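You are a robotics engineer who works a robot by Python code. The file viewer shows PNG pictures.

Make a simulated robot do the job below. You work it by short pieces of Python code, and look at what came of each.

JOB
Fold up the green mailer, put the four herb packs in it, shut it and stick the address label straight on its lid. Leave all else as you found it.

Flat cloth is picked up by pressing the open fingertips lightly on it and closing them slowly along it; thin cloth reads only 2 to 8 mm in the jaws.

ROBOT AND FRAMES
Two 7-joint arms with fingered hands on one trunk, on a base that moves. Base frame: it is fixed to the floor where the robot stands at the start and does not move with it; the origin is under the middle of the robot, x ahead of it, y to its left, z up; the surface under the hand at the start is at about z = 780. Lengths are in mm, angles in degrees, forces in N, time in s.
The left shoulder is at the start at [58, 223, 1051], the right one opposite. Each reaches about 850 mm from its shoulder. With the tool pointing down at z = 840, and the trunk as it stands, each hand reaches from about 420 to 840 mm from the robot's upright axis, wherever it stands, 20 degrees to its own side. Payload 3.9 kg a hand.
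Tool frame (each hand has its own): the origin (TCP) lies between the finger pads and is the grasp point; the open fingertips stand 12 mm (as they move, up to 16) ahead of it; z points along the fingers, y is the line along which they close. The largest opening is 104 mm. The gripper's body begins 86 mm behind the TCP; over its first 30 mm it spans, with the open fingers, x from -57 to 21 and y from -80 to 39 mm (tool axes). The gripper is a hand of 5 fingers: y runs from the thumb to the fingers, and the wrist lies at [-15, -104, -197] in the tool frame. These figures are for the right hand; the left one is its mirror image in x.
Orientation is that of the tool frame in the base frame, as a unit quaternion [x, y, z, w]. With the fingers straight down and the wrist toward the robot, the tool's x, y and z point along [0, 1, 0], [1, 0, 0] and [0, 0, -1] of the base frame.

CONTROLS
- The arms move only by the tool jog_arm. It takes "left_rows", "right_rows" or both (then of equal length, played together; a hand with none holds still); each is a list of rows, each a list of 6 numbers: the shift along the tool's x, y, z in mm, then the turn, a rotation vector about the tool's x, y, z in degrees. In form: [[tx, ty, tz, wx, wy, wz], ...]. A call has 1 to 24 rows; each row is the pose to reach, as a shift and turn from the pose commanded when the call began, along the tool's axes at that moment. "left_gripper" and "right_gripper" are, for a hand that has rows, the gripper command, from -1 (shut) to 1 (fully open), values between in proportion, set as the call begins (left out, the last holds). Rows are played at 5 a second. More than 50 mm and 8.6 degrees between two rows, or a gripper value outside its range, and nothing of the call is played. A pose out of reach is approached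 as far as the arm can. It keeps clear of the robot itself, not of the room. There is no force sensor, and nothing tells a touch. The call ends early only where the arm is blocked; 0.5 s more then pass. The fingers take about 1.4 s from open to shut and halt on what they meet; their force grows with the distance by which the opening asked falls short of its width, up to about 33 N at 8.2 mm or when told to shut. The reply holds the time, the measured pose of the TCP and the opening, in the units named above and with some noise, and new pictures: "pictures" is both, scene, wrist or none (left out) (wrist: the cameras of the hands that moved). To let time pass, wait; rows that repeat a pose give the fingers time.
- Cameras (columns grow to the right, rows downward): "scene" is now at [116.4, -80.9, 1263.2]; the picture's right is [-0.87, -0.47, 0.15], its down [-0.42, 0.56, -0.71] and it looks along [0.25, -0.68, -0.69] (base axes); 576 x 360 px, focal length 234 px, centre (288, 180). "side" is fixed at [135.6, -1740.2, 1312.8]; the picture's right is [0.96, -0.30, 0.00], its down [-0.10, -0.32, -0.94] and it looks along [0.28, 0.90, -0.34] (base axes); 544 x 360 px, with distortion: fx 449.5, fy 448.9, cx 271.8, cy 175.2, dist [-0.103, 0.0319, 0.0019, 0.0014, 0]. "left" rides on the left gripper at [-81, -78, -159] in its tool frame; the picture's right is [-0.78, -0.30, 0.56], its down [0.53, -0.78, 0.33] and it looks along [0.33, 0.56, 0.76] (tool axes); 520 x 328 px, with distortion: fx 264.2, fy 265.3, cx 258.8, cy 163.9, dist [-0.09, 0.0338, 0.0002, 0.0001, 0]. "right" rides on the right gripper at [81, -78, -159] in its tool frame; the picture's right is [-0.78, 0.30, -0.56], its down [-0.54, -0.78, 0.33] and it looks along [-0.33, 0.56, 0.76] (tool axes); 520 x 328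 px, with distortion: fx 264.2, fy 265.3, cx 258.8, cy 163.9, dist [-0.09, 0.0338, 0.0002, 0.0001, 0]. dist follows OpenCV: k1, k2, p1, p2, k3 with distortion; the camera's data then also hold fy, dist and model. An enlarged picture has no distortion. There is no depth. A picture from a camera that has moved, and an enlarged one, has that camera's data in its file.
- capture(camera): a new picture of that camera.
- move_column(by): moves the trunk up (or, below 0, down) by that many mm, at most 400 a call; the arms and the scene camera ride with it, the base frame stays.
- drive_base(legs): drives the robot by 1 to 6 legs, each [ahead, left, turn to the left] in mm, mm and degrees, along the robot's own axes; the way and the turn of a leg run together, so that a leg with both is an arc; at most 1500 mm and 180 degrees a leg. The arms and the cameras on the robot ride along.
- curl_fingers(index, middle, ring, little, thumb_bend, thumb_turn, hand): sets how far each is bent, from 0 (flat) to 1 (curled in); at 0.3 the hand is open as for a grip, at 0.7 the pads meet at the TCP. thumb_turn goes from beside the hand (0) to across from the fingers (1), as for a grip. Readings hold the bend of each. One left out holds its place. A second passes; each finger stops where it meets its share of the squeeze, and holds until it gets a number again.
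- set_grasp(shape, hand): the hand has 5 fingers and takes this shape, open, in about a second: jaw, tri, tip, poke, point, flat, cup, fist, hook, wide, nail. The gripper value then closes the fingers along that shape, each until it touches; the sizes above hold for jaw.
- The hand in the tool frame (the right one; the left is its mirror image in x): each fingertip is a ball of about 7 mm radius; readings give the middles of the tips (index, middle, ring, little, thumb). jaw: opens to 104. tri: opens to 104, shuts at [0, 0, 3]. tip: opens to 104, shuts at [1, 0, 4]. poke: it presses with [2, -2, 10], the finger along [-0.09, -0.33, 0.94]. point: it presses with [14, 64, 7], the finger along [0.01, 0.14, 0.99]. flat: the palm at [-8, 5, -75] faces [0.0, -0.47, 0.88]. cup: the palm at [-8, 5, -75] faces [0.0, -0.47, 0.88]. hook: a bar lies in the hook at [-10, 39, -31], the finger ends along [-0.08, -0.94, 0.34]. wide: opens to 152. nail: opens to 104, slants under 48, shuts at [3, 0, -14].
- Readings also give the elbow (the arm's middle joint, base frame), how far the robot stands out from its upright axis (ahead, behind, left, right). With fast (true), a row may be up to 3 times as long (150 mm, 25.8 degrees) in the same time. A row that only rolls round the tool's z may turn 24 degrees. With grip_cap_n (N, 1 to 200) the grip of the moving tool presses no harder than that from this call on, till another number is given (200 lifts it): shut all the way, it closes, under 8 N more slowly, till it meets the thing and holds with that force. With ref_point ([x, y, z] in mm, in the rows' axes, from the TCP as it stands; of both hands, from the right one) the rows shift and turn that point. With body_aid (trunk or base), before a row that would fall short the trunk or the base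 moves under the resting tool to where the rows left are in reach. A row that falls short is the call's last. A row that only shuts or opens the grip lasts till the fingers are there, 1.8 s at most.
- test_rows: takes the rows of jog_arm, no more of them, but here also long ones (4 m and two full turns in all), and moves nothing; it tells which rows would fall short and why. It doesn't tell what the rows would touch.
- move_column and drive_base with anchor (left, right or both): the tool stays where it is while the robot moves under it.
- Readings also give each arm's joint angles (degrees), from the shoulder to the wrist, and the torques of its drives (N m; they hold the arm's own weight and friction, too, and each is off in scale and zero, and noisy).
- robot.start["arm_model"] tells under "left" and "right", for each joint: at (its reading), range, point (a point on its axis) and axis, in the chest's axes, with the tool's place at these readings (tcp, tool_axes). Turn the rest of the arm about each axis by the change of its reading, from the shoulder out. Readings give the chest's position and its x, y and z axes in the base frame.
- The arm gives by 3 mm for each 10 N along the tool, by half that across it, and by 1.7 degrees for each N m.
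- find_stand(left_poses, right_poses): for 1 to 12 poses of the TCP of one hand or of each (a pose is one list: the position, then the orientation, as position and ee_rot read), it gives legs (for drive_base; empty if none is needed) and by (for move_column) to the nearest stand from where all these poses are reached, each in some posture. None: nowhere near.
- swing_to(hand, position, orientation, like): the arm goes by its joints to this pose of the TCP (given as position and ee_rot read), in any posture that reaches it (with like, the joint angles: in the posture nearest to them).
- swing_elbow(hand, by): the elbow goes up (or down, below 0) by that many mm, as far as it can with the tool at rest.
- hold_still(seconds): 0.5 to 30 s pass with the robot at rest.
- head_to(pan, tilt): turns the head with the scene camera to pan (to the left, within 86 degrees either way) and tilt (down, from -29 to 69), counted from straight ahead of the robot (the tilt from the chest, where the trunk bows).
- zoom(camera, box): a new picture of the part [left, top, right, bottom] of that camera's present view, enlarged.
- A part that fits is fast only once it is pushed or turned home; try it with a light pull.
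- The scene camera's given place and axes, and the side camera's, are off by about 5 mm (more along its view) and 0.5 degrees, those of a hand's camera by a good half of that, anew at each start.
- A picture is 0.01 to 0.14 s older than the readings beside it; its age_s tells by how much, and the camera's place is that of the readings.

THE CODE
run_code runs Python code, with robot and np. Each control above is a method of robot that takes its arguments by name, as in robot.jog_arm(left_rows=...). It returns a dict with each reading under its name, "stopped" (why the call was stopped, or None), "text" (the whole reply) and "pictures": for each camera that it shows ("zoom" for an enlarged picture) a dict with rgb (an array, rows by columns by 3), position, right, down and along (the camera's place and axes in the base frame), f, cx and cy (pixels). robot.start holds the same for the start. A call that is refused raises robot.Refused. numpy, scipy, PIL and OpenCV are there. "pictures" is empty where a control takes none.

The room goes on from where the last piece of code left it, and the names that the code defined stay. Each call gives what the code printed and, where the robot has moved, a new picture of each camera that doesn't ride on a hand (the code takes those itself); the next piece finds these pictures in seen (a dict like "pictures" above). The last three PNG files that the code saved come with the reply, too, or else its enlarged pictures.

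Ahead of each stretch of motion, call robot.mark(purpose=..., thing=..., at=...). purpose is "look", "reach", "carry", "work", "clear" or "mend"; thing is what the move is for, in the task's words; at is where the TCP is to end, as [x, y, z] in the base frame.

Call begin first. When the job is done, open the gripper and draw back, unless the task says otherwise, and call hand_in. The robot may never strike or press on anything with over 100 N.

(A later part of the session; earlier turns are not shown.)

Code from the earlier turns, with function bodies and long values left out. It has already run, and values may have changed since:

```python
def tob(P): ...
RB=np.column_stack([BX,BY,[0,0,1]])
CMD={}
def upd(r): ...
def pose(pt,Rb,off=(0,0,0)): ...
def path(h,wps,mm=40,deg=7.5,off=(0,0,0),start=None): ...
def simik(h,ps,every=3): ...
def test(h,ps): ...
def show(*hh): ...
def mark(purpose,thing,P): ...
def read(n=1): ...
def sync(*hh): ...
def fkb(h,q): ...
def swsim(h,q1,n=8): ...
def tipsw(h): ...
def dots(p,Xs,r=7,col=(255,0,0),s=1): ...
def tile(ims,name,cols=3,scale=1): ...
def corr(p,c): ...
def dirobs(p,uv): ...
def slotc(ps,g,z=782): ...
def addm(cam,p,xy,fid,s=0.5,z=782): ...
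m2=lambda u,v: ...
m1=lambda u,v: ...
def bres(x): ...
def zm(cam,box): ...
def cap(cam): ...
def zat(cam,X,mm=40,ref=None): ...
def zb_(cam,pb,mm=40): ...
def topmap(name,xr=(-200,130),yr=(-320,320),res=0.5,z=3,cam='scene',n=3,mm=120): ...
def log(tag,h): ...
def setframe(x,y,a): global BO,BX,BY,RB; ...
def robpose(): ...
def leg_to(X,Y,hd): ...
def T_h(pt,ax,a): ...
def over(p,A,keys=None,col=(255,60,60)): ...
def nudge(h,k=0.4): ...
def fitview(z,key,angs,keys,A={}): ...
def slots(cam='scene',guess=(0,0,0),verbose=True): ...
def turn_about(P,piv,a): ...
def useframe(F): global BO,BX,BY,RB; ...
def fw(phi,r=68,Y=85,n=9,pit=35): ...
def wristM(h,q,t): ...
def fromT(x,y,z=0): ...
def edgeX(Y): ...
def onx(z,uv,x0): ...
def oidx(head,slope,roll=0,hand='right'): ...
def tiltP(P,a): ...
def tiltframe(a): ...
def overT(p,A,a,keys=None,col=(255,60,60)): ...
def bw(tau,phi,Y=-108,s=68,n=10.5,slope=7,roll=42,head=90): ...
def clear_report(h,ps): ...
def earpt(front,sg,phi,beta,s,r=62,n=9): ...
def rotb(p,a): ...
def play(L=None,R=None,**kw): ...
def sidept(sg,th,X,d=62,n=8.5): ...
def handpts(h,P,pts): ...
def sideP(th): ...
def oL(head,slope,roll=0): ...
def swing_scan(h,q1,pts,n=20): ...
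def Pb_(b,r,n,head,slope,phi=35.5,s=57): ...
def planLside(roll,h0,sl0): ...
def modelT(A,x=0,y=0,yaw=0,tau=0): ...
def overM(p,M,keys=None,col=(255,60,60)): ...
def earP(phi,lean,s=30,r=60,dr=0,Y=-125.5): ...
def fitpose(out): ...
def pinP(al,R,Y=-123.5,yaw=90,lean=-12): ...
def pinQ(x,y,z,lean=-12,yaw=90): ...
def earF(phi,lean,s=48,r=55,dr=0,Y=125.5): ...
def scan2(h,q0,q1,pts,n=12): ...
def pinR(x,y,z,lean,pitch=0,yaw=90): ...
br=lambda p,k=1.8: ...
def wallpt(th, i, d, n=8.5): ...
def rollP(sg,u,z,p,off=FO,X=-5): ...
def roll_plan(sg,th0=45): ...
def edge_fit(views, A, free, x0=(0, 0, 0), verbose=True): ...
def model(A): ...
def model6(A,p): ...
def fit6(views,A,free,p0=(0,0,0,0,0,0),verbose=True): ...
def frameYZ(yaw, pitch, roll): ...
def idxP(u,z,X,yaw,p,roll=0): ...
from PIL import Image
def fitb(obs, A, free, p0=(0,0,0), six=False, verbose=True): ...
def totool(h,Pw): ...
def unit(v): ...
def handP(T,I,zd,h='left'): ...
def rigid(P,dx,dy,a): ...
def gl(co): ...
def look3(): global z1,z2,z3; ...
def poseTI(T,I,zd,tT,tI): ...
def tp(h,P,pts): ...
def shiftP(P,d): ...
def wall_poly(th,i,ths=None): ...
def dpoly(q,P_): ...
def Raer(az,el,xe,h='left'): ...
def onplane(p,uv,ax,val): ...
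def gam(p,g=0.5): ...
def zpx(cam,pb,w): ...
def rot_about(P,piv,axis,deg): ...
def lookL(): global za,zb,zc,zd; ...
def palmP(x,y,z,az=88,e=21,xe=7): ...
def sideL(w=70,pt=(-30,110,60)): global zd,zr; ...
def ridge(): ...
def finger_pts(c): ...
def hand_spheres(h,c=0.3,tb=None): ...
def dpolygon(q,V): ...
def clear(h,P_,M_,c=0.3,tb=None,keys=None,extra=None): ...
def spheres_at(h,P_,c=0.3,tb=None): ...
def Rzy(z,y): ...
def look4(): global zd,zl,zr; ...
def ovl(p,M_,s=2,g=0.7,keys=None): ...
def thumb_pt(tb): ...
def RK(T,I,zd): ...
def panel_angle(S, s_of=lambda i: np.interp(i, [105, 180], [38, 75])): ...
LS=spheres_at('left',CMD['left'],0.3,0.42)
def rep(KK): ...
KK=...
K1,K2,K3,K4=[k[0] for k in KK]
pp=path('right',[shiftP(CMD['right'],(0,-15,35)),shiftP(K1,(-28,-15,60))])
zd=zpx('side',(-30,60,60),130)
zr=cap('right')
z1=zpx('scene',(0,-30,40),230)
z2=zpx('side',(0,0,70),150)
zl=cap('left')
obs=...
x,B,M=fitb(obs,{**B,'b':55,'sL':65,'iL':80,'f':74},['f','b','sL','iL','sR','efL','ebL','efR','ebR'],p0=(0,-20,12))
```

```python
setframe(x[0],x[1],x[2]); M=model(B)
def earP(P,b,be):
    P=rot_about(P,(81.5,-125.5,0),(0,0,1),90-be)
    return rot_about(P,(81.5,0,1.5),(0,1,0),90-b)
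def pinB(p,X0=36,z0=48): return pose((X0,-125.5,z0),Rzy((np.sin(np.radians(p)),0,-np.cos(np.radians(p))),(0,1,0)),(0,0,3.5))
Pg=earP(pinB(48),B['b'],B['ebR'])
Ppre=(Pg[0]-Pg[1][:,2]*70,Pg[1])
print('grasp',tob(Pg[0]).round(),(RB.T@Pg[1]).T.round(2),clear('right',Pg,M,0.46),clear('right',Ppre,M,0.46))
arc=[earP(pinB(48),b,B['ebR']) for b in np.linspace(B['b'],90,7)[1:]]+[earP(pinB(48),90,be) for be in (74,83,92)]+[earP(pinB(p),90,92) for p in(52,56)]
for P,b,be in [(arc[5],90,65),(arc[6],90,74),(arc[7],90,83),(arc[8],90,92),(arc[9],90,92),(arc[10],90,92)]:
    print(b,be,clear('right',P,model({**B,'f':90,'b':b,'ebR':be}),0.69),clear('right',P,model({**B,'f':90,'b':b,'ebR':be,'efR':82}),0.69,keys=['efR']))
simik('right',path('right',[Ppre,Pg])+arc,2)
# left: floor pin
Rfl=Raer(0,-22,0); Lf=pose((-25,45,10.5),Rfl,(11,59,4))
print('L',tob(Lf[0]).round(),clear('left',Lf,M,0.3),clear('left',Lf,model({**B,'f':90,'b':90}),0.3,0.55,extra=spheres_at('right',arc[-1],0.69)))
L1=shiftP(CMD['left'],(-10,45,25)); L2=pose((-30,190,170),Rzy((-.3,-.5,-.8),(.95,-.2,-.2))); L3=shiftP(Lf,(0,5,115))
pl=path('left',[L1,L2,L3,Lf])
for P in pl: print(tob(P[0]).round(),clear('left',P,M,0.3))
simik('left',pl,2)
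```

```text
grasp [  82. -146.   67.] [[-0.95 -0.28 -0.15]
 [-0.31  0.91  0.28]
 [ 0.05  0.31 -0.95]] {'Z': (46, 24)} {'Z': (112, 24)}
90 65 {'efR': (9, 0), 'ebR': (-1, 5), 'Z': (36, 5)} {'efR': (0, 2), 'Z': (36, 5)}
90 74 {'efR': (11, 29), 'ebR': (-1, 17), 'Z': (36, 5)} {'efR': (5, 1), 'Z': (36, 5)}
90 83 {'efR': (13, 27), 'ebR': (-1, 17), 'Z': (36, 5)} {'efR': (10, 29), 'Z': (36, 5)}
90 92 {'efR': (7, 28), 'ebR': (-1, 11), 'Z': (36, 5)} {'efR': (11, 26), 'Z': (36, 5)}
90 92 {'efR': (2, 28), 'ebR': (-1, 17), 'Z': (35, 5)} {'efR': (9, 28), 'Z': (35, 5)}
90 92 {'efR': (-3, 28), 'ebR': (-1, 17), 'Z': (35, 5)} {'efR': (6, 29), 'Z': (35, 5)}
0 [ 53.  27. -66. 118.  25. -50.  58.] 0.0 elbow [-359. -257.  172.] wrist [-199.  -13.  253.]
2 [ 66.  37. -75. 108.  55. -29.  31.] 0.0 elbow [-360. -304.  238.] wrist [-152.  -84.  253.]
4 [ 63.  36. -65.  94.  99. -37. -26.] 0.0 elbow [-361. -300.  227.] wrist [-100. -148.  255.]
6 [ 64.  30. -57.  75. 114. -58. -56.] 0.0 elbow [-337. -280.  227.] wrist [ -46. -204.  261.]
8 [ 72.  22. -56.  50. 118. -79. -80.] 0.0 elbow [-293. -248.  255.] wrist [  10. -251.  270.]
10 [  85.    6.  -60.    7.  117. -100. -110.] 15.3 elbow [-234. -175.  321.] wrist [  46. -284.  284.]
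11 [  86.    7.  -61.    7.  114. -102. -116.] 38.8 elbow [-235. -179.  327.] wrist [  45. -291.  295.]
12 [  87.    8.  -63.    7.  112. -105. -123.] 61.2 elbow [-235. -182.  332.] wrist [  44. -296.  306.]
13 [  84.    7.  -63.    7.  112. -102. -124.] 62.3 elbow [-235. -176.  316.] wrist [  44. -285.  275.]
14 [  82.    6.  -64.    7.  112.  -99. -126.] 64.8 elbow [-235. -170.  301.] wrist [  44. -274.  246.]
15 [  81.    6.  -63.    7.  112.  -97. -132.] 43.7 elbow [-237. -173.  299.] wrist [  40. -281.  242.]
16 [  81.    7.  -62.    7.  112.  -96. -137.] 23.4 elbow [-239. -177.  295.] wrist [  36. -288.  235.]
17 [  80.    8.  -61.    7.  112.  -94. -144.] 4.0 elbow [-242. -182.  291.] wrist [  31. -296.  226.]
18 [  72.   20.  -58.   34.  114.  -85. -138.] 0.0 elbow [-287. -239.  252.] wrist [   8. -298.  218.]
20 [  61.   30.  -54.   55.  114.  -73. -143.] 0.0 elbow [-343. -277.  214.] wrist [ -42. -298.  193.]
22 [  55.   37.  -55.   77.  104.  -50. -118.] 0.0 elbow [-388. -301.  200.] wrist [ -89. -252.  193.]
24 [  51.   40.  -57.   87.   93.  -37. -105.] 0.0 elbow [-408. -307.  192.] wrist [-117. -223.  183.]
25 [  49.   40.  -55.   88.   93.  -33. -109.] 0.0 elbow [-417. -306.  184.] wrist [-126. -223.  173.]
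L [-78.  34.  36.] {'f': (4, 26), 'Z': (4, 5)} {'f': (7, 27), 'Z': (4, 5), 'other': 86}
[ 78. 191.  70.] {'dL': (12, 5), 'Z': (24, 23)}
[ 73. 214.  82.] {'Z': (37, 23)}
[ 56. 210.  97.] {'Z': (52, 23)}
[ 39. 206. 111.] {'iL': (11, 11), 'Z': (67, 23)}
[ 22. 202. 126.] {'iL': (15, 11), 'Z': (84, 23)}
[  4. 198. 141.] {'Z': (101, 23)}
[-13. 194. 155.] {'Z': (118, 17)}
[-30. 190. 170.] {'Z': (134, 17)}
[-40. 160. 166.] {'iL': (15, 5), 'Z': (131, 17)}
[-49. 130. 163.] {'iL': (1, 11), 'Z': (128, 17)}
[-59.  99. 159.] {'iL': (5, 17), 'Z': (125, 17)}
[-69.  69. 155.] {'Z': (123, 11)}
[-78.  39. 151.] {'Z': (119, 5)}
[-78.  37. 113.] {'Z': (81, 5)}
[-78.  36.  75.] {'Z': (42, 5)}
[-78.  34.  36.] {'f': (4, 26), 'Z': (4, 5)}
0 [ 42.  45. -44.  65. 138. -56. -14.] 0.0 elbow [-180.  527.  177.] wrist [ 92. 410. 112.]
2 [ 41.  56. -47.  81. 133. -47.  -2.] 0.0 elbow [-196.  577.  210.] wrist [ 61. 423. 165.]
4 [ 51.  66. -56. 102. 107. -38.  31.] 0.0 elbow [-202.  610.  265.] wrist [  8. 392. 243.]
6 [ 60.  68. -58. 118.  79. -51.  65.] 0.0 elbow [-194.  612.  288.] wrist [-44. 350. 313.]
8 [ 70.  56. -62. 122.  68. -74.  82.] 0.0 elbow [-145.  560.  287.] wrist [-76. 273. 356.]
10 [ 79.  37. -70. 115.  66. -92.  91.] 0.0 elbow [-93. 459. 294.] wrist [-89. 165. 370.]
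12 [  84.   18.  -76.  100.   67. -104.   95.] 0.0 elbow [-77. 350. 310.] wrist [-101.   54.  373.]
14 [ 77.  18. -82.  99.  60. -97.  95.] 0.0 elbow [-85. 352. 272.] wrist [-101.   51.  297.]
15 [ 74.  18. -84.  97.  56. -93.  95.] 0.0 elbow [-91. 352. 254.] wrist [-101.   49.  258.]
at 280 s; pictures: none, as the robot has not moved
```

```python
def earG(p,b,be,bh,X0=36,z0=55):
    P=earP(pinB(p,X0,z0),b,be); Q=earP(pinB(p,X0,z0),b,bh); pt=P[0]+P[1]@np.array([0,0,3.5]); return (pt-Q[1]@np.array([0,0,3.5]),Q[1])
Pg=earG(62,B['b'],B['ebR'],80)
Ppre=(Pg[0]-Pg[1][:,2]*55,Pg[1])
print('grasp',tob(Pg[0]).round(),(RB.T@Pg[1]).T.round(2),clear('right',Pg,M,0.46),clear('right',Ppre,M,0.46))
bs=np.linspace(B['b'],90,7)[1:]
arc=[earG(p,b,be,max(80,be)) for b,be,p in zip(bs,np.linspace(B['ebR'],86,7)[1:],np.linspace(62,54,7)[1:])]+[earG(p,90,86,86) for p in(58,62)]
for P in arc[-4:]:
    print(clear('right',P,model({**B,'f':90,'b':90,'ebR':86}),0.69),clear('right',P,model({**B,'f':90,'b':90,'efR':78}),0.69,keys=['efR']))
R1=pose((10,-110,185),Rzy((.3,.35,-.88),(.45,.8,.4)))
pr=path('right',[R1,Ppre,Pg])
for P in pr[::2]: print(tob(P[0]).round(),clear('right',P,M,0.46))
simik('right',pr+arc,2)
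FT=(11,59,4)
L1=shiftP(CMD['left'],(-25,40,15)); L2=pose((-75,195,125),Rzy((-.3,-.55,-.78),(.95,-.2,-.2)),FT); L2b=pose((-100,110,128),Rzy((-.3,-.25,-.92),(.95,-.1,-.25)),FT); L3=shiftP(Lf,(-15,0,100))
pl=path('left',[L1,L2,L2b,L3,shiftP(Lf,(0,0,60)),Lf])
for P in pl: print(tob(P[0]).round(),clear('left',P,M,0.3))
simik('left',pl,2)
```

```text
grasp [  85. -145.   72.] [[-0.93 -0.08 -0.35]
 [-0.13  0.98  0.12]
 [ 0.33  0.15 -0.93]] {'Z': (58, 24)} {'Z': (109, 24)}
{'b': (14, 17), 'l': (14, 17), 'ebR': (-4, 5), 'dR': (14, 17), 'Z': (48, 5)} {'Z': (48, 5)}
{'efR': (10, 28), 'ebR': (-1, 11), 'Z': (42, 5)} {'efR': (9, 29), 'Z': (42, 5)}
{'efR': (5, 28), 'ebR': (-1, 5), 'Z': (42, 5)} {'efR': (3, 29), 'Z': (42, 5)}
{'f': (14, 29), 'efR': (1, 28), 'ebR': (-1, 11), 'Z': (32, 40)} {'efR': (-3, 29), 'Z': (32, 40)}
[-53.  99. 144.] {'Z': (118, 24)}
[-32.  29. 158.] {'Z': (130, 24)}
[-11. -40. 171.] {'Z': (143, 24)}
[  10. -110.  185.] {'Z': (157, 24)}
[  29. -125.  164.] {'Z': (140, 24)}
[  48. -139.  144.] {'Z': (124, 24)}
[  67. -154.  123.] {'Z': (109, 24)}
[  85. -145.   72.] {'Z': (58, 24)}
0 [ 53.  29. -65. 120.  25. -52.  58.] 0.0 elbow [-362. -264.  176.] wrist [-203.  -20.  261.]
2 [ 66.  41. -72. 112.  54. -32.  31.] 0.0 elbow [-379. -321.  247.] wrist [-165. -108.  275.]
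4 [ 66.  44. -63.  99.  97. -37. -25.] 0.0 elbow [-391. -330.  252.] wrist [-124. -191.  292.]
6 [ 67.  41. -54.  81. 114. -57. -57.] 0.0 elbow [-374. -321.  253.] wrist [ -82. -269.  313.]
8 [ 70.  34. -55.  68. 114. -68. -74.] 0.0 elbow [-341. -300.  260.] wrist [ -43. -280.  309.]
10 [ 75.  27. -57.  53. 113. -77. -91.] 0.0 elbow [-307. -273.  274.] wrist [  -5. -285.  305.]
12 [  80.   19.  -60.   34.  109.  -85. -110.] 0.0 elbow [-270. -235.  295.] wrist [  29. -286.  300.]
14 [  82.    6.  -61.    7.  109.  -86. -126.] 2.9 elbow [-236. -171.  303.] wrist [  44. -276.  249.]
16 [  69.   25.  -58.   51.  108.  -71. -115.] 0.0 elbow [-308. -261.  244.] wrist [  -5. -271.  239.]
18 [  61.   33.  -55.   68.  107.  -60. -119.] 0.0 elbow [-356. -289.  215.] wrist [ -54. -265.  217.]
20 [  51.   39.  -53.   83.  102.  -43. -118.] 0.0 elbow [-407. -304.  189.] wrist [-110. -244.  185.]
22 [  45.   39.  -49.   84.  105.  -38. -129.] 0.0 elbow [-424. -299.  170.] wrist [-127. -245.  162.]
[ 71. 189.  64.] {'Z': (19, 23)}
[ 58. 209.  72.] {'Z': (27, 23)}
[ 27. 208.  85.] {'sL': (-2, 17), 'iL': (-7, 11), 'Z': (39, 23)}
[ -5. 206.  97.] {'sL': (2, 17), 'iL': (-2, 11), 'Z': (53, 23)}
[-36. 205. 110.] {'sL': (13, 17), 'iL': (7, 11), 'Z': (67, 23)}
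[-68. 204. 122.] {'Z': (82, 23)}
[-99. 202. 135.] {'Z': (97, 17)}
[-131.  201.  147.] {'Z': (111, 17)}
[-139.  170.  149.] {'iL': (10, 5), 'Z': (113, 17)}
[-147.  138.  150.] {'iL': (6, 11), 'Z': (116, 17)}
[-155.  107.  151.] {'iL': (14, 16), 'Z': (120, 17)}
[-135.   83.  146.] {'iL': (2, 23), 'Z': (115, 17)}
[-114.   58.  141.] {'Z': (110, 11)}
[-93.  34. 136.] {'Z': (104, 5)}
[-86.  34. 116.] {'Z': (84, 5)}
[-78.  34.  96.] {'Z': (64, 5)}
[-78.  34.  66.] {'Z': (34, 5)}
[-78.  34.  36.] {'f': (4, 26), 'Z': (4, 5)}
0 [ 41.  45. -44.  67. 138. -55. -14.] 0.0 elbow [-184.  530.  174.] wrist [ 85. 408. 107.]
2 [ 36.  58. -46.  88. 134. -43.  -4.] 0.0 elbow [-213.  591.  209.] wrist [ 31. 421. 151.]
4 [ 42.  73. -56. 114. 104. -28.  35.] 0.0 elbow [-231.  635.  275.] wrist [-51. 398. 222.]
6 [ 45.  77. -53. 135.  67. -43.  79.] 0.0 elbow [-240.  647.  297.] wrist [-131.  364.  286.]
8 [ 57.  61. -56. 143.  58. -77.  97.] 0.0 elbow [-177.  586.  261.] wrist [-179.  291.  332.]
10 [  70.   35.  -66.  135.   58. -102.  107.] 0.0 elbow [-102.  451.  253.] wrist [-195.  182.  358.]
12 [  76.   22.  -70.  114.   61. -107.  100.] 0.0 elbow [-86. 377. 268.] wrist [-143.   94.  360.]
14 [  77.   16.  -74.  101.   60. -106.   94.] 0.0 elbow [-86. 343. 269.] wrist [-109.   49.  338.]
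16 [  72.   17.  -77.   98.   55. -100.   93.] 0.0 elbow [-93. 349. 247.] wrist [-101.   49.  288.]
17 [ 70.  17. -79.  97.  53. -97.  92.] 0.0 elbow [-98. 351. 234.] wrist [-101.   49.  258.]
at 280 s; pictures: none, as the robot has not moved
```

```python
X0=28
Pg=earG(69,B['b'],B['ebR'],80,X0,54)
Ppre=(Pg[0]-Pg[1][:,2]*45,Pg[1])
print('grasp',tob(Pg[0]).round(),(RB.T@Pg[1]).T.round(2),clear('right',Pg,M,0.46),clear('right',Ppre,M,0.46),tp('right',Pg,[(6,0,4),(-11,0,4),(-27,0,0)]).round())
print(M['ebR'].round())
bs=np.linspace(B['b'],90,7)[1:]
arc=[earG(p,b,be,max(80,be),X0,54) for b,be,p in zip(bs,[70,76,82,86,86,86],np.linspace(69,56,7)[1:])]+[earG(p,90,86,86,X0,54) for p in(59,62)]
for P in arc[-4:]:
    print(clear('right',P,model({**B,'f':90,'b':90,'ebR':86}),0.69),clear('right',P,model({**B,'f':90,'b':90,'efR':78}),0.69,keys=['efR']))
R1=pose((10,-110,170),Rzy((.4,.3,-.86),(.3,.85,.4)))
pr=path('right',[R1,Ppre,Pg])
for P in pr[::2]: print(tob(P[0]).round(),clear('right',P,M,0.46))
simik('right',pr+arc,2)
L1=shiftP(CMD['left'],(-10,50,25)); L2=pose((-40,215,135),Rzy((-.3,-.55,-.78),(.95,-.2,-.2)),FT); L2b=pose((-85,110,152),Rzy((-.3,-.25,-.92),(.95,-.1,-.25)),FT); L3=shiftP(Lf,(-12,0,105))
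pl=path('left',[L1,L2,L2b,L3,shiftP(Lf,(0,0,60)),Lf])
for P in pl: print(tob(P[0]).round(),clear('left',P,M,0.3), tob(P[0]+P[1]@np.array([15,-104,-197])).round())
simik('left',pl,2)
```

```text
Traceback (most recent call last):
  File "code196", line 4, in <module>
    print('grasp',tob(Pg[0]).round(),(RB.T@Pg[1]).T.round(2),clear('right',Pg,M,0.46),clear('right',Ppre,M,0.46),tp('right',Pg,[(6,0,4),(-11,0,4),(-27,0,0)]).round())
                                                                                                                 ^^^^^^^^^^^^^^^^^^^^^^^^^^^^^^^^^^^^^^^^^^^^^^^^^^
AttributeError: 'list' object has no attribute 'round'. Did you mean: 'count'?
at 280 s; pictures: none, as the robot has not moved
```

```python
print('grasp',tob(Pg[0]).round(),(RB.T@Pg[1]).T.round(2),clear('right',Pg,M,0.46),clear('right',Ppre,M,0.46),tp('right',Pg,[(6,0,4),(-11,0,4),(-27,0,0)]))
print(M['ebR'].round())
bs=np.linspace(B['b'],90,7)[1:]
arc=[earG(p,b,be,max(80,be),X0,54) for b,be,p in zip(bs,[70,76,82,86,86,86],np.linspace(69,56,7)[1:])]+[earG(p,90,86,86,X0,54) for p in(59,62)]
for P in arc[-4:]:
    print(clear('right',P,model({**B,'f':90,'b':90,'ebR':86}),0.69),clear('right',P,model({**B,'f':90,'b':90,'efR':78}),0.69,keys=['efR']))
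R1=pose((10,-110,170),Rzy((.4,.3,-.86),(.3,.85,.4)))
pr=path('right',[R1,Ppre,Pg])
for P in pr[::2]: print(tob(P[0]).round(),clear('right',P,M,0.46))
simik('right',pr+arc,2)
L1=shiftP(CMD['left'],(-10,50,25)); L2=pose((-40,215,135),Rzy((-.3,-.55,-.78),(.95,-.2,-.2)),FT); L2b=pose((-85,110,152),Rzy((-.3,-.25,-.92),(.95,-.1,-.25)),FT); L3=shiftP(Lf,(-12,0,105))
pl=path('left',[L1,L2,L2b,L3,shiftP(Lf,(0,0,60)),Lf])
for P in pl: print(tob(P[0]).round(),clear('left',P,M,0.3), tob(P[0]+P[1]@np.array([15,-104,-197])).round())
simik('left',pl,2)
print(tob(fromT(-100,520,0)),tob(fromT(-350,520,0)))
```

```text
grasp [  79. -149.   76.] [[-0.89 -0.06 -0.46]
 [-0.13  0.98  0.12]
 [ 0.44  0.16 -0.88]] {'Z': (62, 24)} {'Z': (102, 24)} [[75.0, -148.0, 70.0], [90.0, -147.0, 78.0], [103.0, -147.0, 88.0]]
[[  84. -126.    4.]
 [  35. -156.   48.]
 [  35. -158.   53.]
 [  72. -158.   94.]
 [  97. -147.   88.]
 [ 134. -126.   60.]]
{'ebR': (-1, 11), 'Z': (48, 5)} {'Z': (48, 5)}
{'f': (15, 29), 'efR': (6, 27), 'ebR': (-1, 11), 'Z': (41, 5)} {'efR': (4, 29), 'Z': (41, 5)}
{'f': (10, 29), 'efR': (2, 29), 'ebR': (-1, 11), 'Z': (41, 5)} {'efR': (0, 29), 'Z': (41, 5)}
{'f': (7, 29), 'efR': (-2, 29), 'ebR': (-1, 11), 'Z': (31, 40)} {'efR': (-5, 29), 'Z': (31, 40)}
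[-56. 106. 141.] {'Z': (114, 24)}
[-39.  52. 148.] {'Z': (120, 24)}
[-23.  -2. 155.] {'Z': (126, 24)}
[ -6. -56. 163.] {'Z': (134, 24)}
[  10. -110.  170.] {'Z': (143, 24)}
[  30. -128.  148.] {'Z': (126, 24)}
[  49. -147.  127.] {'Z': (110, 24)}
[  69. -152.   96.] {'Z': (82, 24)}
0 [ 52.  27. -65. 120.  22. -53.  60.] 0.0 elbow [-361. -256.  169.] wrist [-207.  -10.  257.]
2 [ 62.  38. -71. 115.  40. -36.  41.] 0.0 elbow [-374. -308.  226.] wrist [-180.  -78.  264.]
4 [ 73.  45. -80. 107.  76. -23.   2.] 0.0 elbow [-384. -336.  279.] wrist [-150. -143.  273.]
6 [ 67.  45. -66.  96. 106. -36. -45.] 0.0 elbow [-393. -333.  259.] wrist [-119. -206.  285.]
8 [ 67.  42. -59.  82. 117. -53. -71.] 0.0 elbow [-381. -326.  257.] wrist [ -87. -265.  299.]
10 [ 70.  36. -59.  70. 117. -64. -87.] 0.0 elbow [-351. -308.  260.] wrist [ -51. -278.  293.]
12 [  74.   30.  -61.   57.  115.  -72. -102.] 0.0 elbow [-320. -285.  269.] wrist [ -18. -287.  287.]
14 [  75.   24.  -62.   44.  113.  -76. -114.] 0.0 elbow [-294. -257.  271.] wrist [   8. -286.  264.]
16 [  71.   26.  -61.   50.  113.  -70. -116.] 0.0 elbow [-309. -265.  251.] wrist [  -6. -278.  240.]
18 [  63.   35.  -60.   70.  109.  -57. -115.] 0.0 elbow [-357. -296.  227.] wrist [ -56. -260.  224.]
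20 [  55.   41.  -59.   83.  105.  -42. -116.] 0.0 elbow [-400. -312.  207.] wrist [-105. -245.  197.]
22 [  48.   42.  -55.   86.  107.  -36. -126.] 0.0 elbow [-424. -312.  188.] wrist [-129. -245.  170.]
23 [  46.   42.  -53.   86.  108.  -35. -130.] 0.0 elbow [-430. -309.  180.] wrist [-134. -245.  161.]
[ 78. 194.  70.] {'dL': (13, 5), 'Z': (24, 23)} [ 93. 412. 112.]
[ 73. 219.  82.] {'Z': (37, 23)} [ 88. 437. 125.]
[ 45. 219.  95.] {'iL': (13, 11), 'Z': (49, 23)} [ 50. 432. 161.]
[ 17. 220. 107.] {'iL': (15, 11), 'Z': (63, 23)} [ 12. 424. 197.]
[-11. 220. 120.] {'Z': (77, 23)} [-25. 413. 231.]
[-39. 220. 132.] {'Z': (92, 23)} [-62. 399. 264.]
[-67. 221. 145.] {'Z': (107, 17)} [-99. 382. 296.]
[-96. 221. 157.] {'Z': (121, 17)} [-135.  363.  325.]
[-107.  192.  162.] {'Z': (126, 17)} [-146.  319.  341.]
[-118.  164.  166.] {'Z': (132, 17)} [-158.  274.  356.]
[-129.  135.  171.] {'iL': (11, 11), 'Z': (137, 17)} [-169.  228.  370.]
[-140.  107.  175.] {'Z': (144, 17)} [-180.  182.  382.]
[-124.   83.  164.] {'Z': (133, 17)} [-158.  138.  377.]
[-107.   58.  153.] {'Z': (121, 11)} [-135.   94.  371.]
[-90.  34. 141.] {'Z': (109, 5)} [-113.   49.  363.]
[-84.  34. 119.] {'Z': (86, 5)} [-107.   49.  340.]
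[-78.  34.  96.] {'Z': (64, 5)} [-101.   49.  318.]
[-78.  34.  66.] {'Z': (34, 5)} [-101.   49.  288.]
[-78.  34.  36.] {'f': (4, 26), 'Z': (4, 5)} [-101.   49.  258.]
0 [ 42.  45. -44.  65. 138. -56. -14.] 0.0 elbow [-180.  528.  177.] wrist [ 92. 413. 112.]
2 [ 39.  58. -45.  84. 135. -46.  -4.] 0.0 elbow [-206.  587.  212.] wrist [ 50. 433. 161.]
4 [ 44.  72. -54. 109. 111. -33.  28.] 0.0 elbow [-228.  634.  277.] wrist [-26. 413. 232.]
6 [ 48.  78. -54. 129.  78. -42.  68.] 0.0 elbow [-242.  650.  308.] wrist [-99. 382. 296.]
8 [ 58.  68. -54. 139.  65. -69.  89.] 0.0 elbow [-196.  613.  286.] wrist [-147.  320.  341.]
10 [ 70.  46. -62. 137.  62. -93. 101.] 0.0 elbow [-119.  511.  271.] wrist [-169.  229.  370.]
12 [  77.   29.  -68.  123.   64. -104.  103.] 0.0 elbow [-86. 416. 281.] wrist [-158.  138.  378.]
14 [  80.   16.  -74.  102.   64. -107.   96.] 0.0 elbow [-81. 341. 290.] wrist [-113.   49.  363.]
16 [  77.   17.  -77.   99.   60. -102.   94.] 0.0 elbow [-86. 348. 270.] wrist [-101.   49.  318.]
18 [ 72.  17. -81.  97.  54. -95.  93.] 0.0 elbow [-95. 352. 242.] wrist [-101.   49.  258.]
[160.12990665 603.10801249   0.        ] [-82.38586788 663.82126563   0.        ]
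at 280 s; pictures: none, as the robot has not moved
```

```python
mark('mend','front and back walls of the mailer',Lf)
pl=path('left',[L1,L2,L2b,L3,shiftP(Lf,(0,0,60))]); pr=path('right',[R1,Ppre])
r=play(L=pl,R=pr,lg=1.0,rg=0.15)
show()
def both(g=0.6,ptR=(70,-140,70)):
    global zl,zr,z1
    zl=cap('left'); Image.fromarray(gam(zl,g)).resize((1040,656),Image.LANCZOS).save('a.png')
    zr=cap('right'); Image.fromarray(gam(zr,g)).resize((1040,656),Image.LANCZOS).save('b.png')
    z1=zpx('scene',(0,0,40),230); Image.fromarray(gam(z1,0.65)).resize((1152,720),Image.LANCZOS).save('c.png')
both()
Image.fromarray(ovl(zl,M)).save('a.png'); Image.fromarray(ovl(zr,M)).save('b.png')
```

```text
left tcp [-78.5  33.3  96.2] meas-cmd [-0.3 -0.7 -0.1] rot [ 0.2 -0.1  0. ] gap 95.8 q [ 82.  19. -83. 100.  64. -97.  96.] elbow [-84. 350. 296.]
   tips [[-25.6, 27.2, 72.4], [-25.6, 44.2, 70.5], [-23.6, 60.9, 74.2], [-18.2, 76.3, 93.0], [-134.4, 32.5, 117.7]] bend [0.32, 0.3, 0.3, 0.3, 0.34, 0.97]
right tcp [  58.5 -157.3  116.6] meas-cmd [-0.4 -1.3  0.9] rot [ 0.2  0.1 -0.3] gap 60.9 q [  78.   28.  -68.   50.  118.  -74. -110.] elbow [-305. -280.  285.]
   tips [[50.5, -120.3, 113.9], [65.3, -119.9, 123.0], [77.9, -118.3, 132.8], [86.4, -117.7, 152.6], [64.2, -194.1, 109.8]] bend [0.47, 0.47, 0.47, 0.47, 0.47, 1.0]
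at 287 s; pictures: scene, side, c.png, a.png, b.png
```

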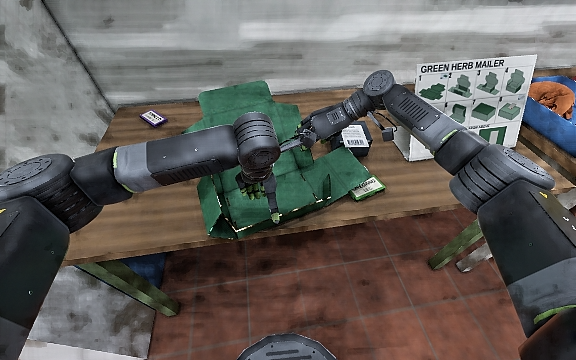

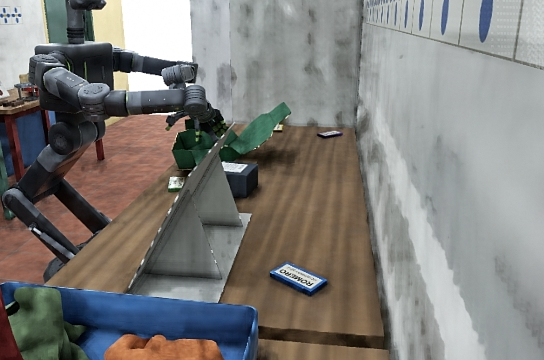

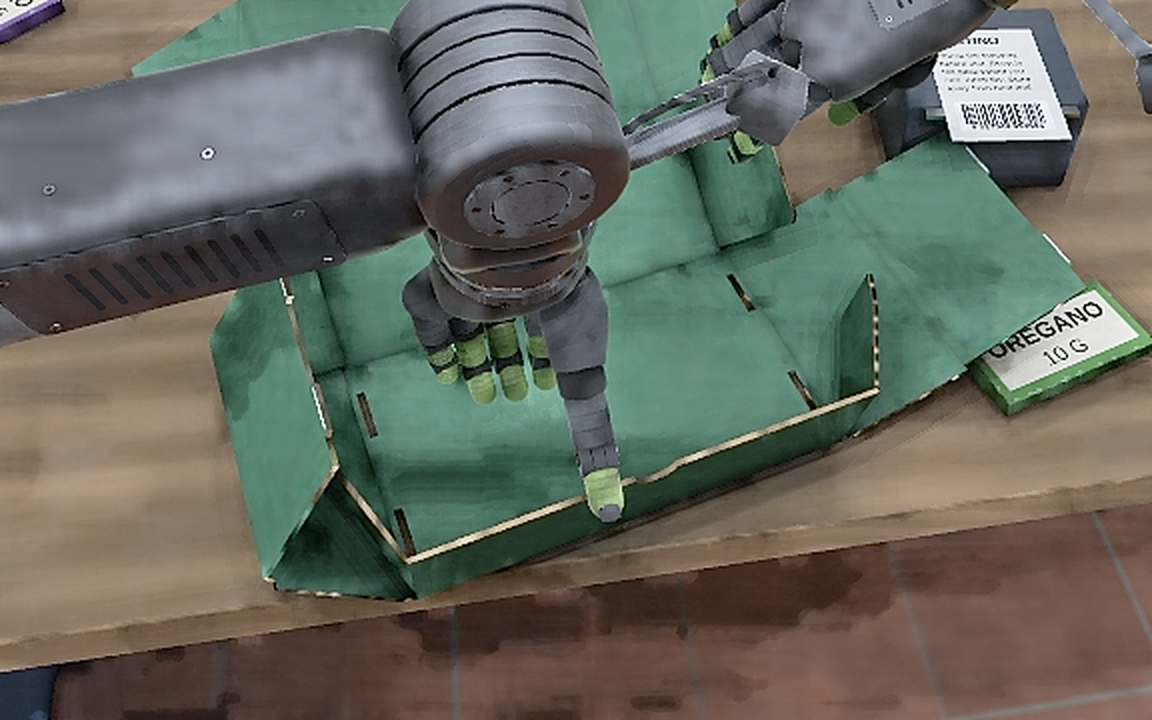

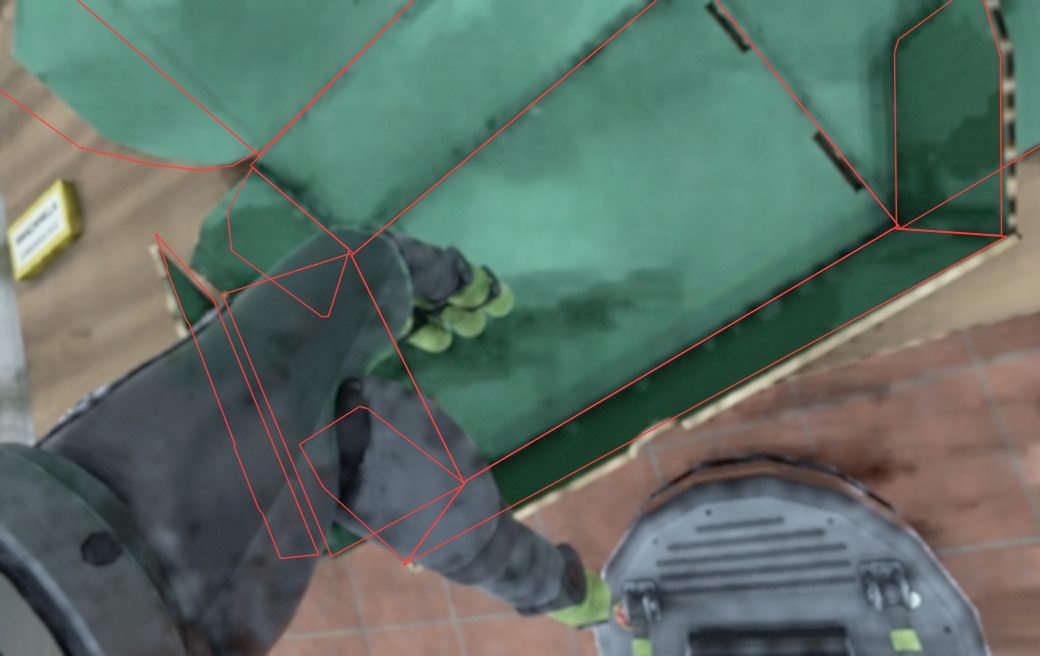

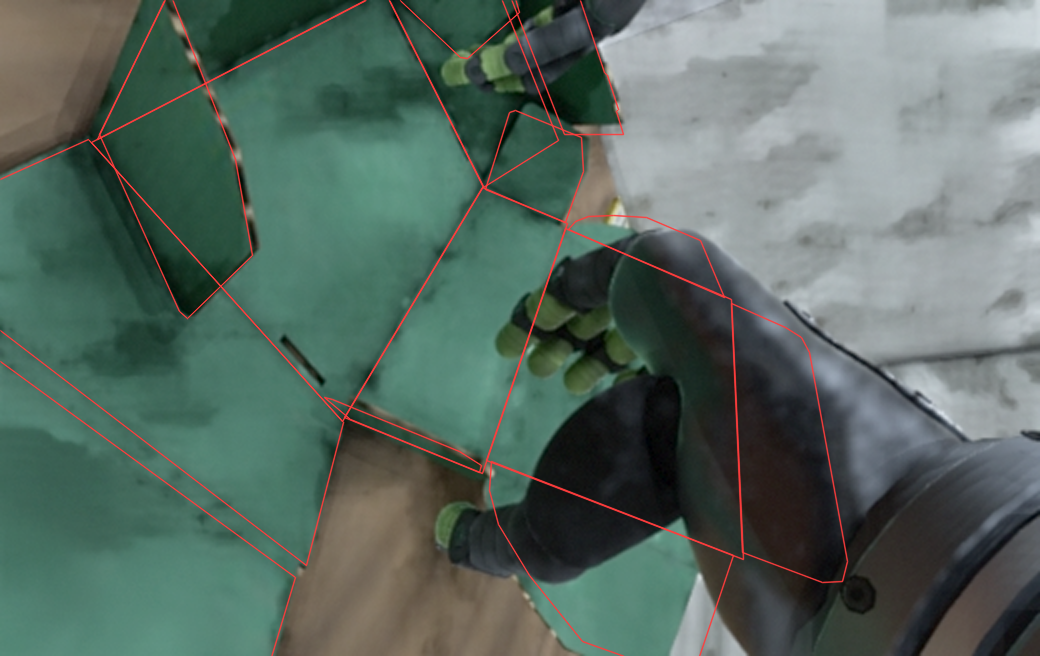

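```python
mark('reach','floor and right rear ear of the mailer',Pg)
r=play(L=path('left',[shiftP(Lf,(0,0,10)),shiftP(Lf,(0,0,-6))],mm=30),R=path('right',[Pg],mm=20),grip_cap_n=7)
mark('work','front wall of the mailer',shiftP(Lf,(0,0,-6)))
upd(robot.curl_fingers(thumb_bend=0.58,hand='left'))
r=play(R=[Pg],rg=-1,grip_cap_n=14)
show(); both()
Image.fromarray(ovl(zl,model({**B,'f':90}),keys=['f','base','efR','ebR','b'])).save('a.png')
```

```text
left tcp [-77.4  35.5  35.2] meas-cmd [0.8 1.5 4.9] rot [ 0.1 -1.2  0.1] gap 97.3 q [ 76.  19. -87.  98.  57. -92.  96.] elbow [-92. 352. 263.]
   tips [[-23.9, 29.4, 12.4], [-25.1, 46.4, 11.1], [-22.1, 63.1, 14.2], [-17.0, 78.6, 33.0], [-127.8, 33.9, 52.8]] bend [0.32, 0.31, 0.3, 0.3, 0.38, 0.97]
right tcp [  79.9 -148.3   77.8] meas-cmd [1.  0.4 1.8] rot [ 0.1  0.  -0.1] gap 0.0 q [  76.   20.  -67.   37.  117.  -74. -118.] elbow [-281. -244.  274.]
   tips [[77.3, -147.4, 72.8], [89.6, -144.3, 79.5], [105.1, -143.9, 89.6], [112.3, -145.0, 109.2], [82.7, -159.5, 74.6]] bend [0.7, 0.71, 0.71, 0.72, 0.67, 1.0]
at 293 s; pictures: scene, side, b.png, c.png, a.png
```

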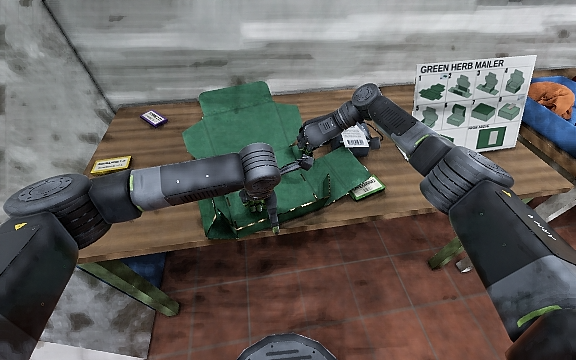

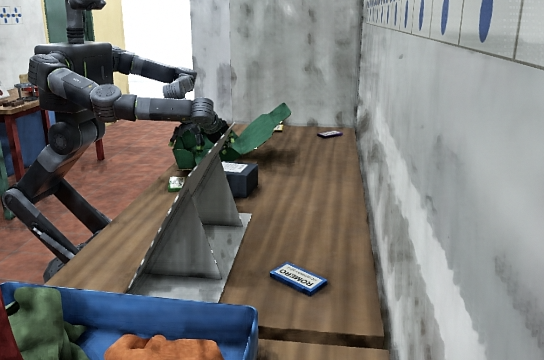

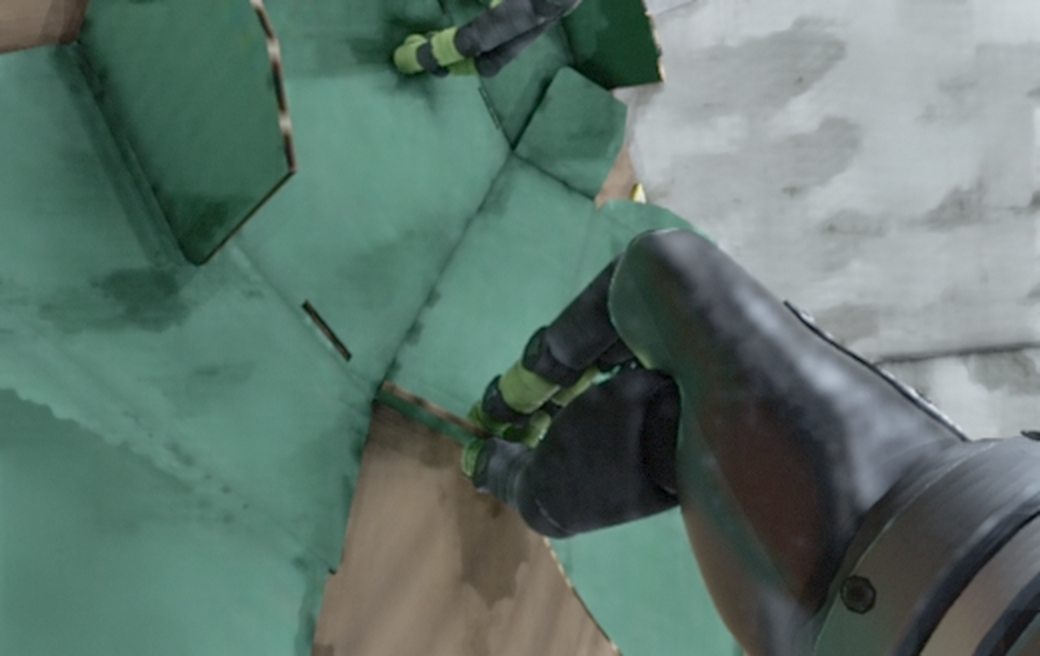

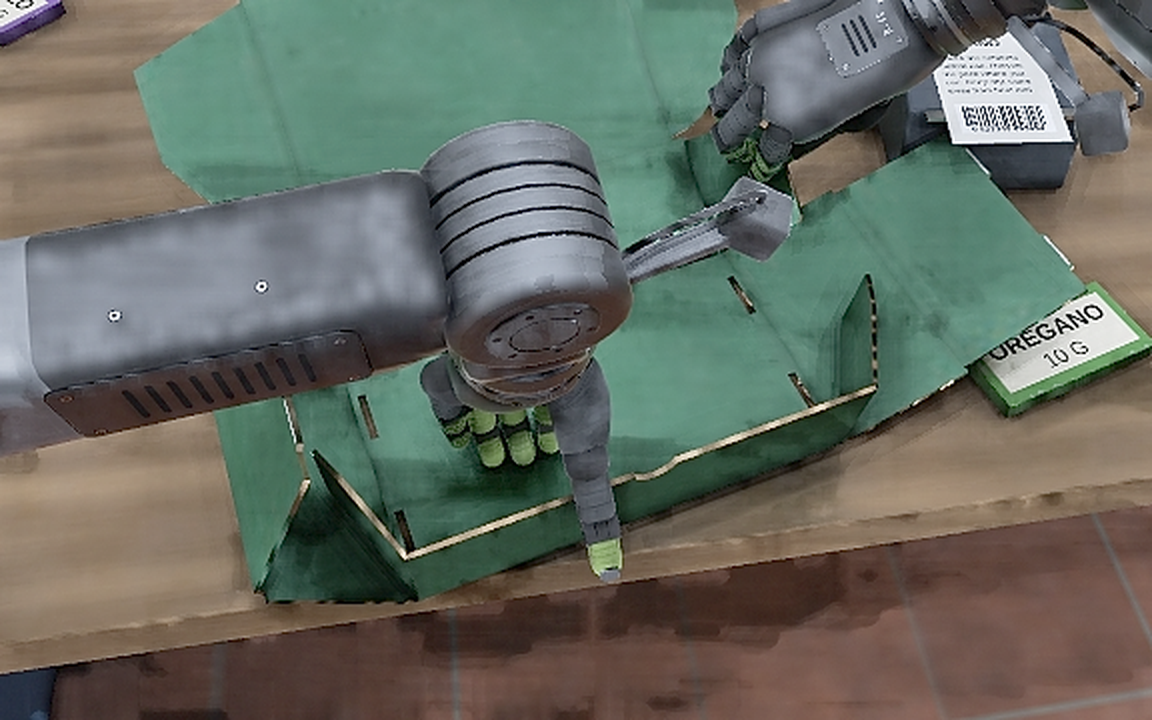

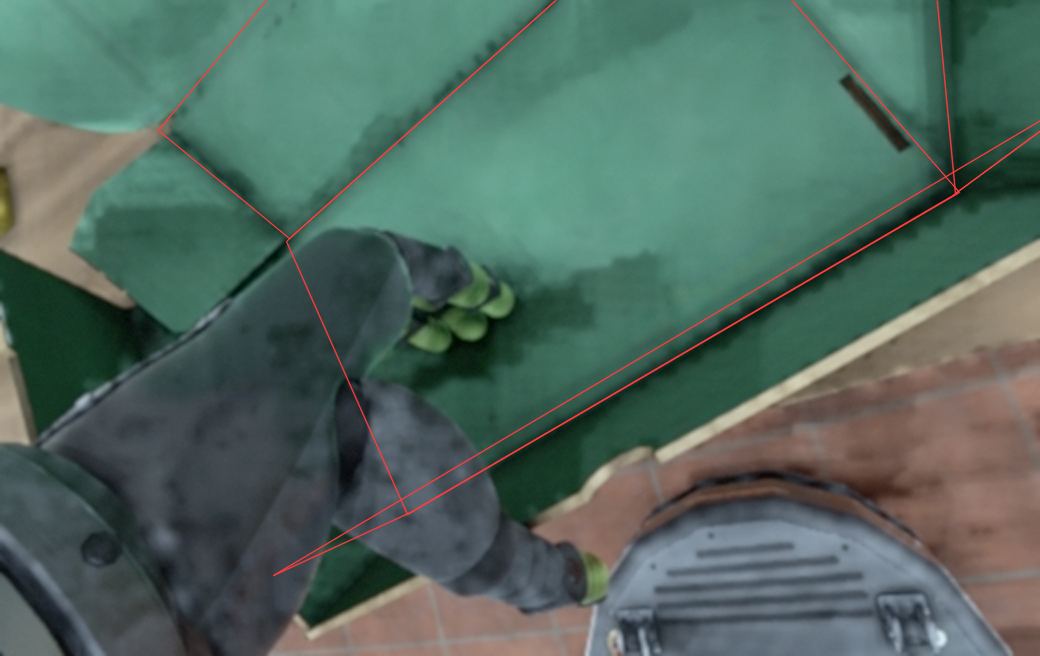

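```python
arcD=[shiftP(P,(0,0,-d)) for P,d in zip(arc,[0,0,0,1,1.5,2,2,2])]
mark('work','back wall of the mailer',arcD[5])
r=play(R=arcD[:6],L=[CMD['left']],grip_cap_n=15)
show()
upd(robot.curl_fingers(thumb_bend=0.56,hand='left'))
show('left'); both()
Image.fromarray(ovl(zl,model({**B,'f':90,'b':90,'ebR':86}),keys=['f','base','efR','ebR','b'])).save('a.png')
```

```text
left tcp [-77.7  35.4  35.2] meas-cmd [0.6 1.4 4.9] rot [ 0.1 -1.2  0.1] gap 94.7 q [ 76.  19. -87.  98.  57. -92.  96.] elbow [-92. 352. 263.]
   tips [[-24.2, 29.4, 12.4], [-24.9, 46.1, 11.2], [-22.4, 63.1, 14.2], [-17.3, 78.6, 33.0], [-126.3, 33.2, 51.2]] bend [0.32, 0.31, 0.3, 0.3, 0.38, 0.97]
right tcp [  25.1 -130.3   59.6] meas-cmd [-0.1 -0.8  5.6] rot [-0.1 -0.6  0.2] gap 0.0 q [  55.   43.  -63.   86.  110.  -34. -122.] elbow [-417. -327.  206.]
   tips [[24.1, -130.2, 53.8], [33.4, -127.3, 66.7], [40.0, -128.6, 81.9], [38.1, -126.4, 102.7], [28.0, -141.9, 58.8]] bend [0.71, 0.71, 0.71, 0.72, 0.66, 1.0]
left tcp [-78.7  35.5  34.9] meas-cmd [-0.5  1.5  4.6] rot [ 0. -1. -0.] gap 90.3 q [ 76.  19. -87.  98.  57. -92.  96.] elbow [-92. 352. 263.]
   tips [[-25.4, 29.3, 12.0], [-24.7, 46.0, 10.1], [-23.4, 63.0, 13.7], [-18.2, 78.5, 32.5], [-123.0, 32.9, 49.0]] bend [0.32, 0.3, 0.3, 0.3, 0.36, 0.97]
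at 295 s; pictures: scene, side, b.png, c.png, a.png
```

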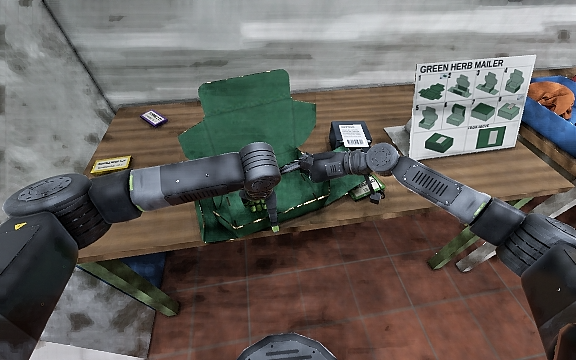

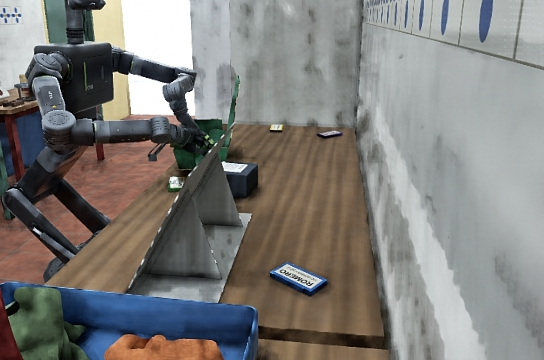

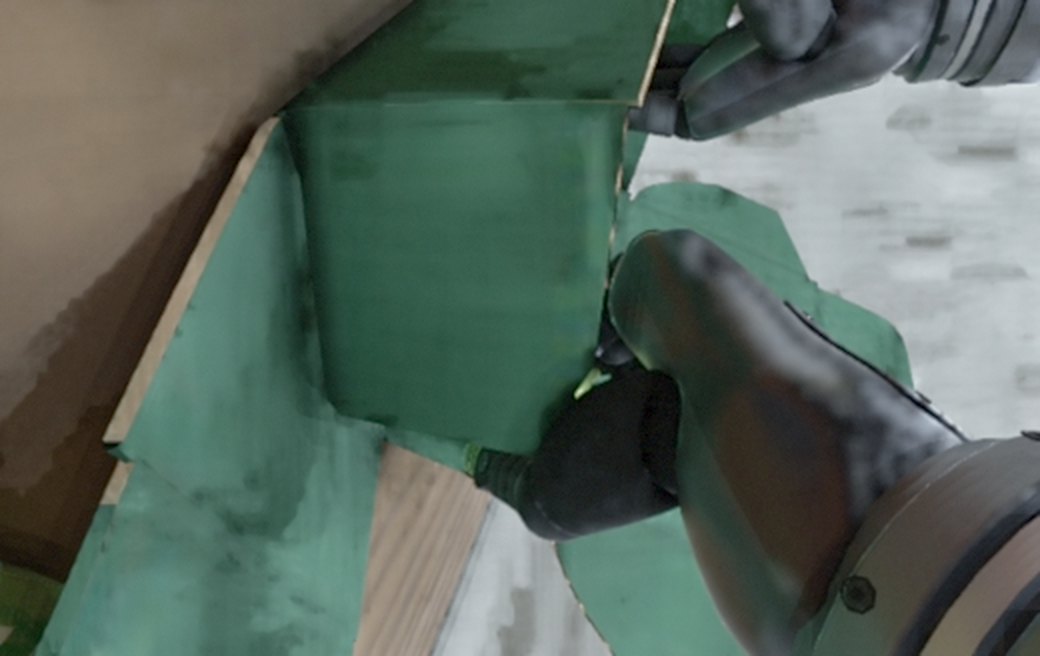

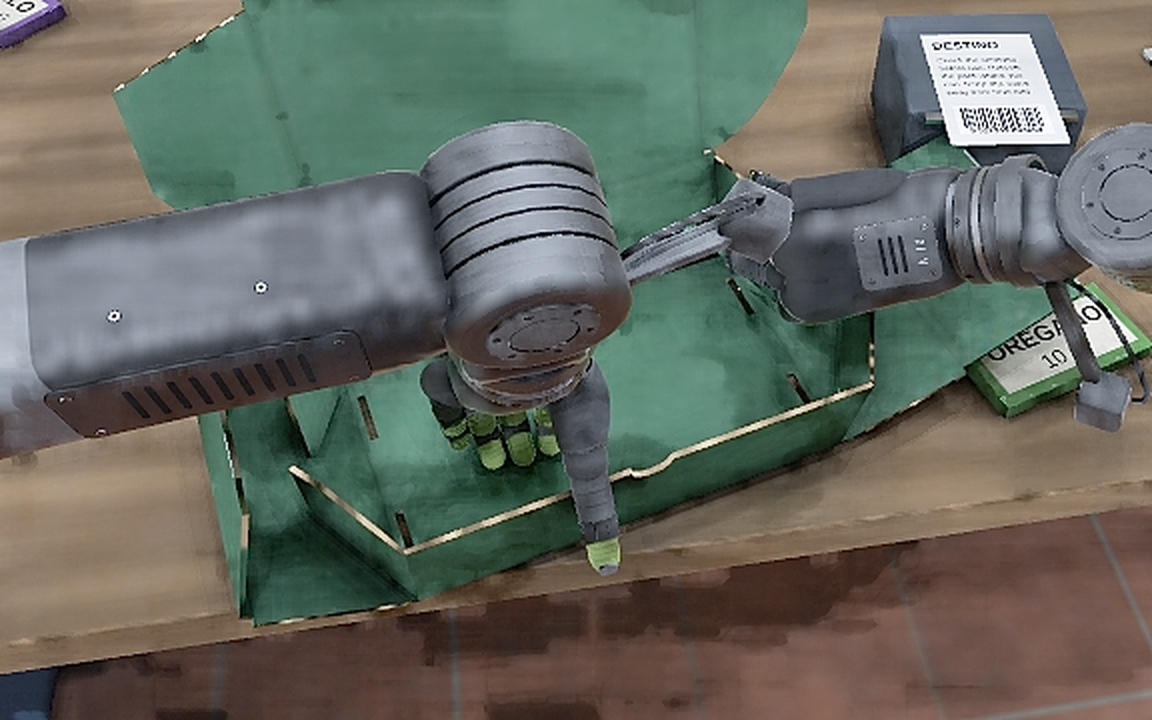

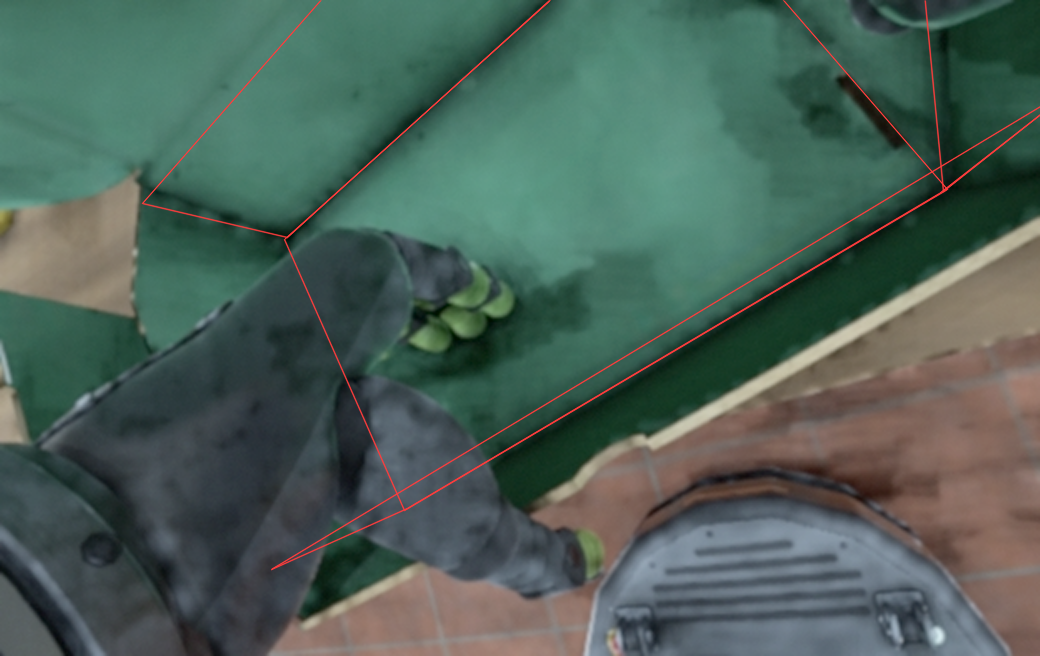

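```python
obs=[(zl,'b',3,(287,237)),(zl,'b',2,(136,178)),(zl,'slot',9,(840,79)),(zl,'slot',11,(897,143)),(zl,'f',0,(947,188)),(zl,'f',2,(303,624)),
(z1,'f',1,(872,382)),(z1,'f',2,(406,551)),(z1,'efL',3,(291,467)),(z1,'b',1,(707,151)),(z1,'sL',3,(253,624)),(z1,'iL',11,(245,516)),(z1,'slot',0,(362,396)),(z1,'slot',2,(374,438)),(z1,'slot',3,(400,513)),(z1,'slot',6,(729,279)),(z1,'slot',8,(749,312)),(z1,'dL',5,(116,92)),(z1,'ebL',2,(311,455)),
(zr,'f',1,(640,103)),(zr,'f',0,(280,112)),(zr,'efR',2,(335,412)),(zr,'sR',3,(106,443))]
x,B,M=fitb(obs,{**B,'b':87,'sL':35,'f':78},['f','b','sL','iL','sR','efL','ebL','efR'])
Image.fromarray(ovl(z1,M)).save('c.png'); Image.fromarray(ovl(zr,M)).save('b.png')
z2=zpx('side',(0,0,70),150); Image.fromarray(ovl(z2,M,g=0.6)).save('a.png')
```

```text
pose [-2.  -1.6  0.5] {'f': np.float64(76.9), 'b': np.float64(78.3), 'sL': np.float64(23.2), 'iL': np.float64(82.2), 'sR': np.float64(18.3), 'efL': np.float64(59.7), 'ebL': np.float64(65.7), 'efR': np.float64(59.1)}
res [[1.5, 2.0], [1.5, 1.3], [-1.2, -0.8], [-0.0, 1.7], [0.4, 1.3], [0.1, -0.1], [0.5, -0.1], [-1.2, -0.2], [0.4, 0.4], [4.1, -0.2], [1.1, 1.2], [-0.1, -0.8], [-0.8, -0.4], [0.2, -0.5], [-0.9, -1.3], [-0.1, -1.1], [1.3, 0.3], [-1.6, -0.8], [-0.0, -1.0], [0.5, 0.5], [1.3, 0.3], [1.0, 1.9], [-0.0, 0.3]]
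at 295 s; pictures: c.png, b.png, a.png
```

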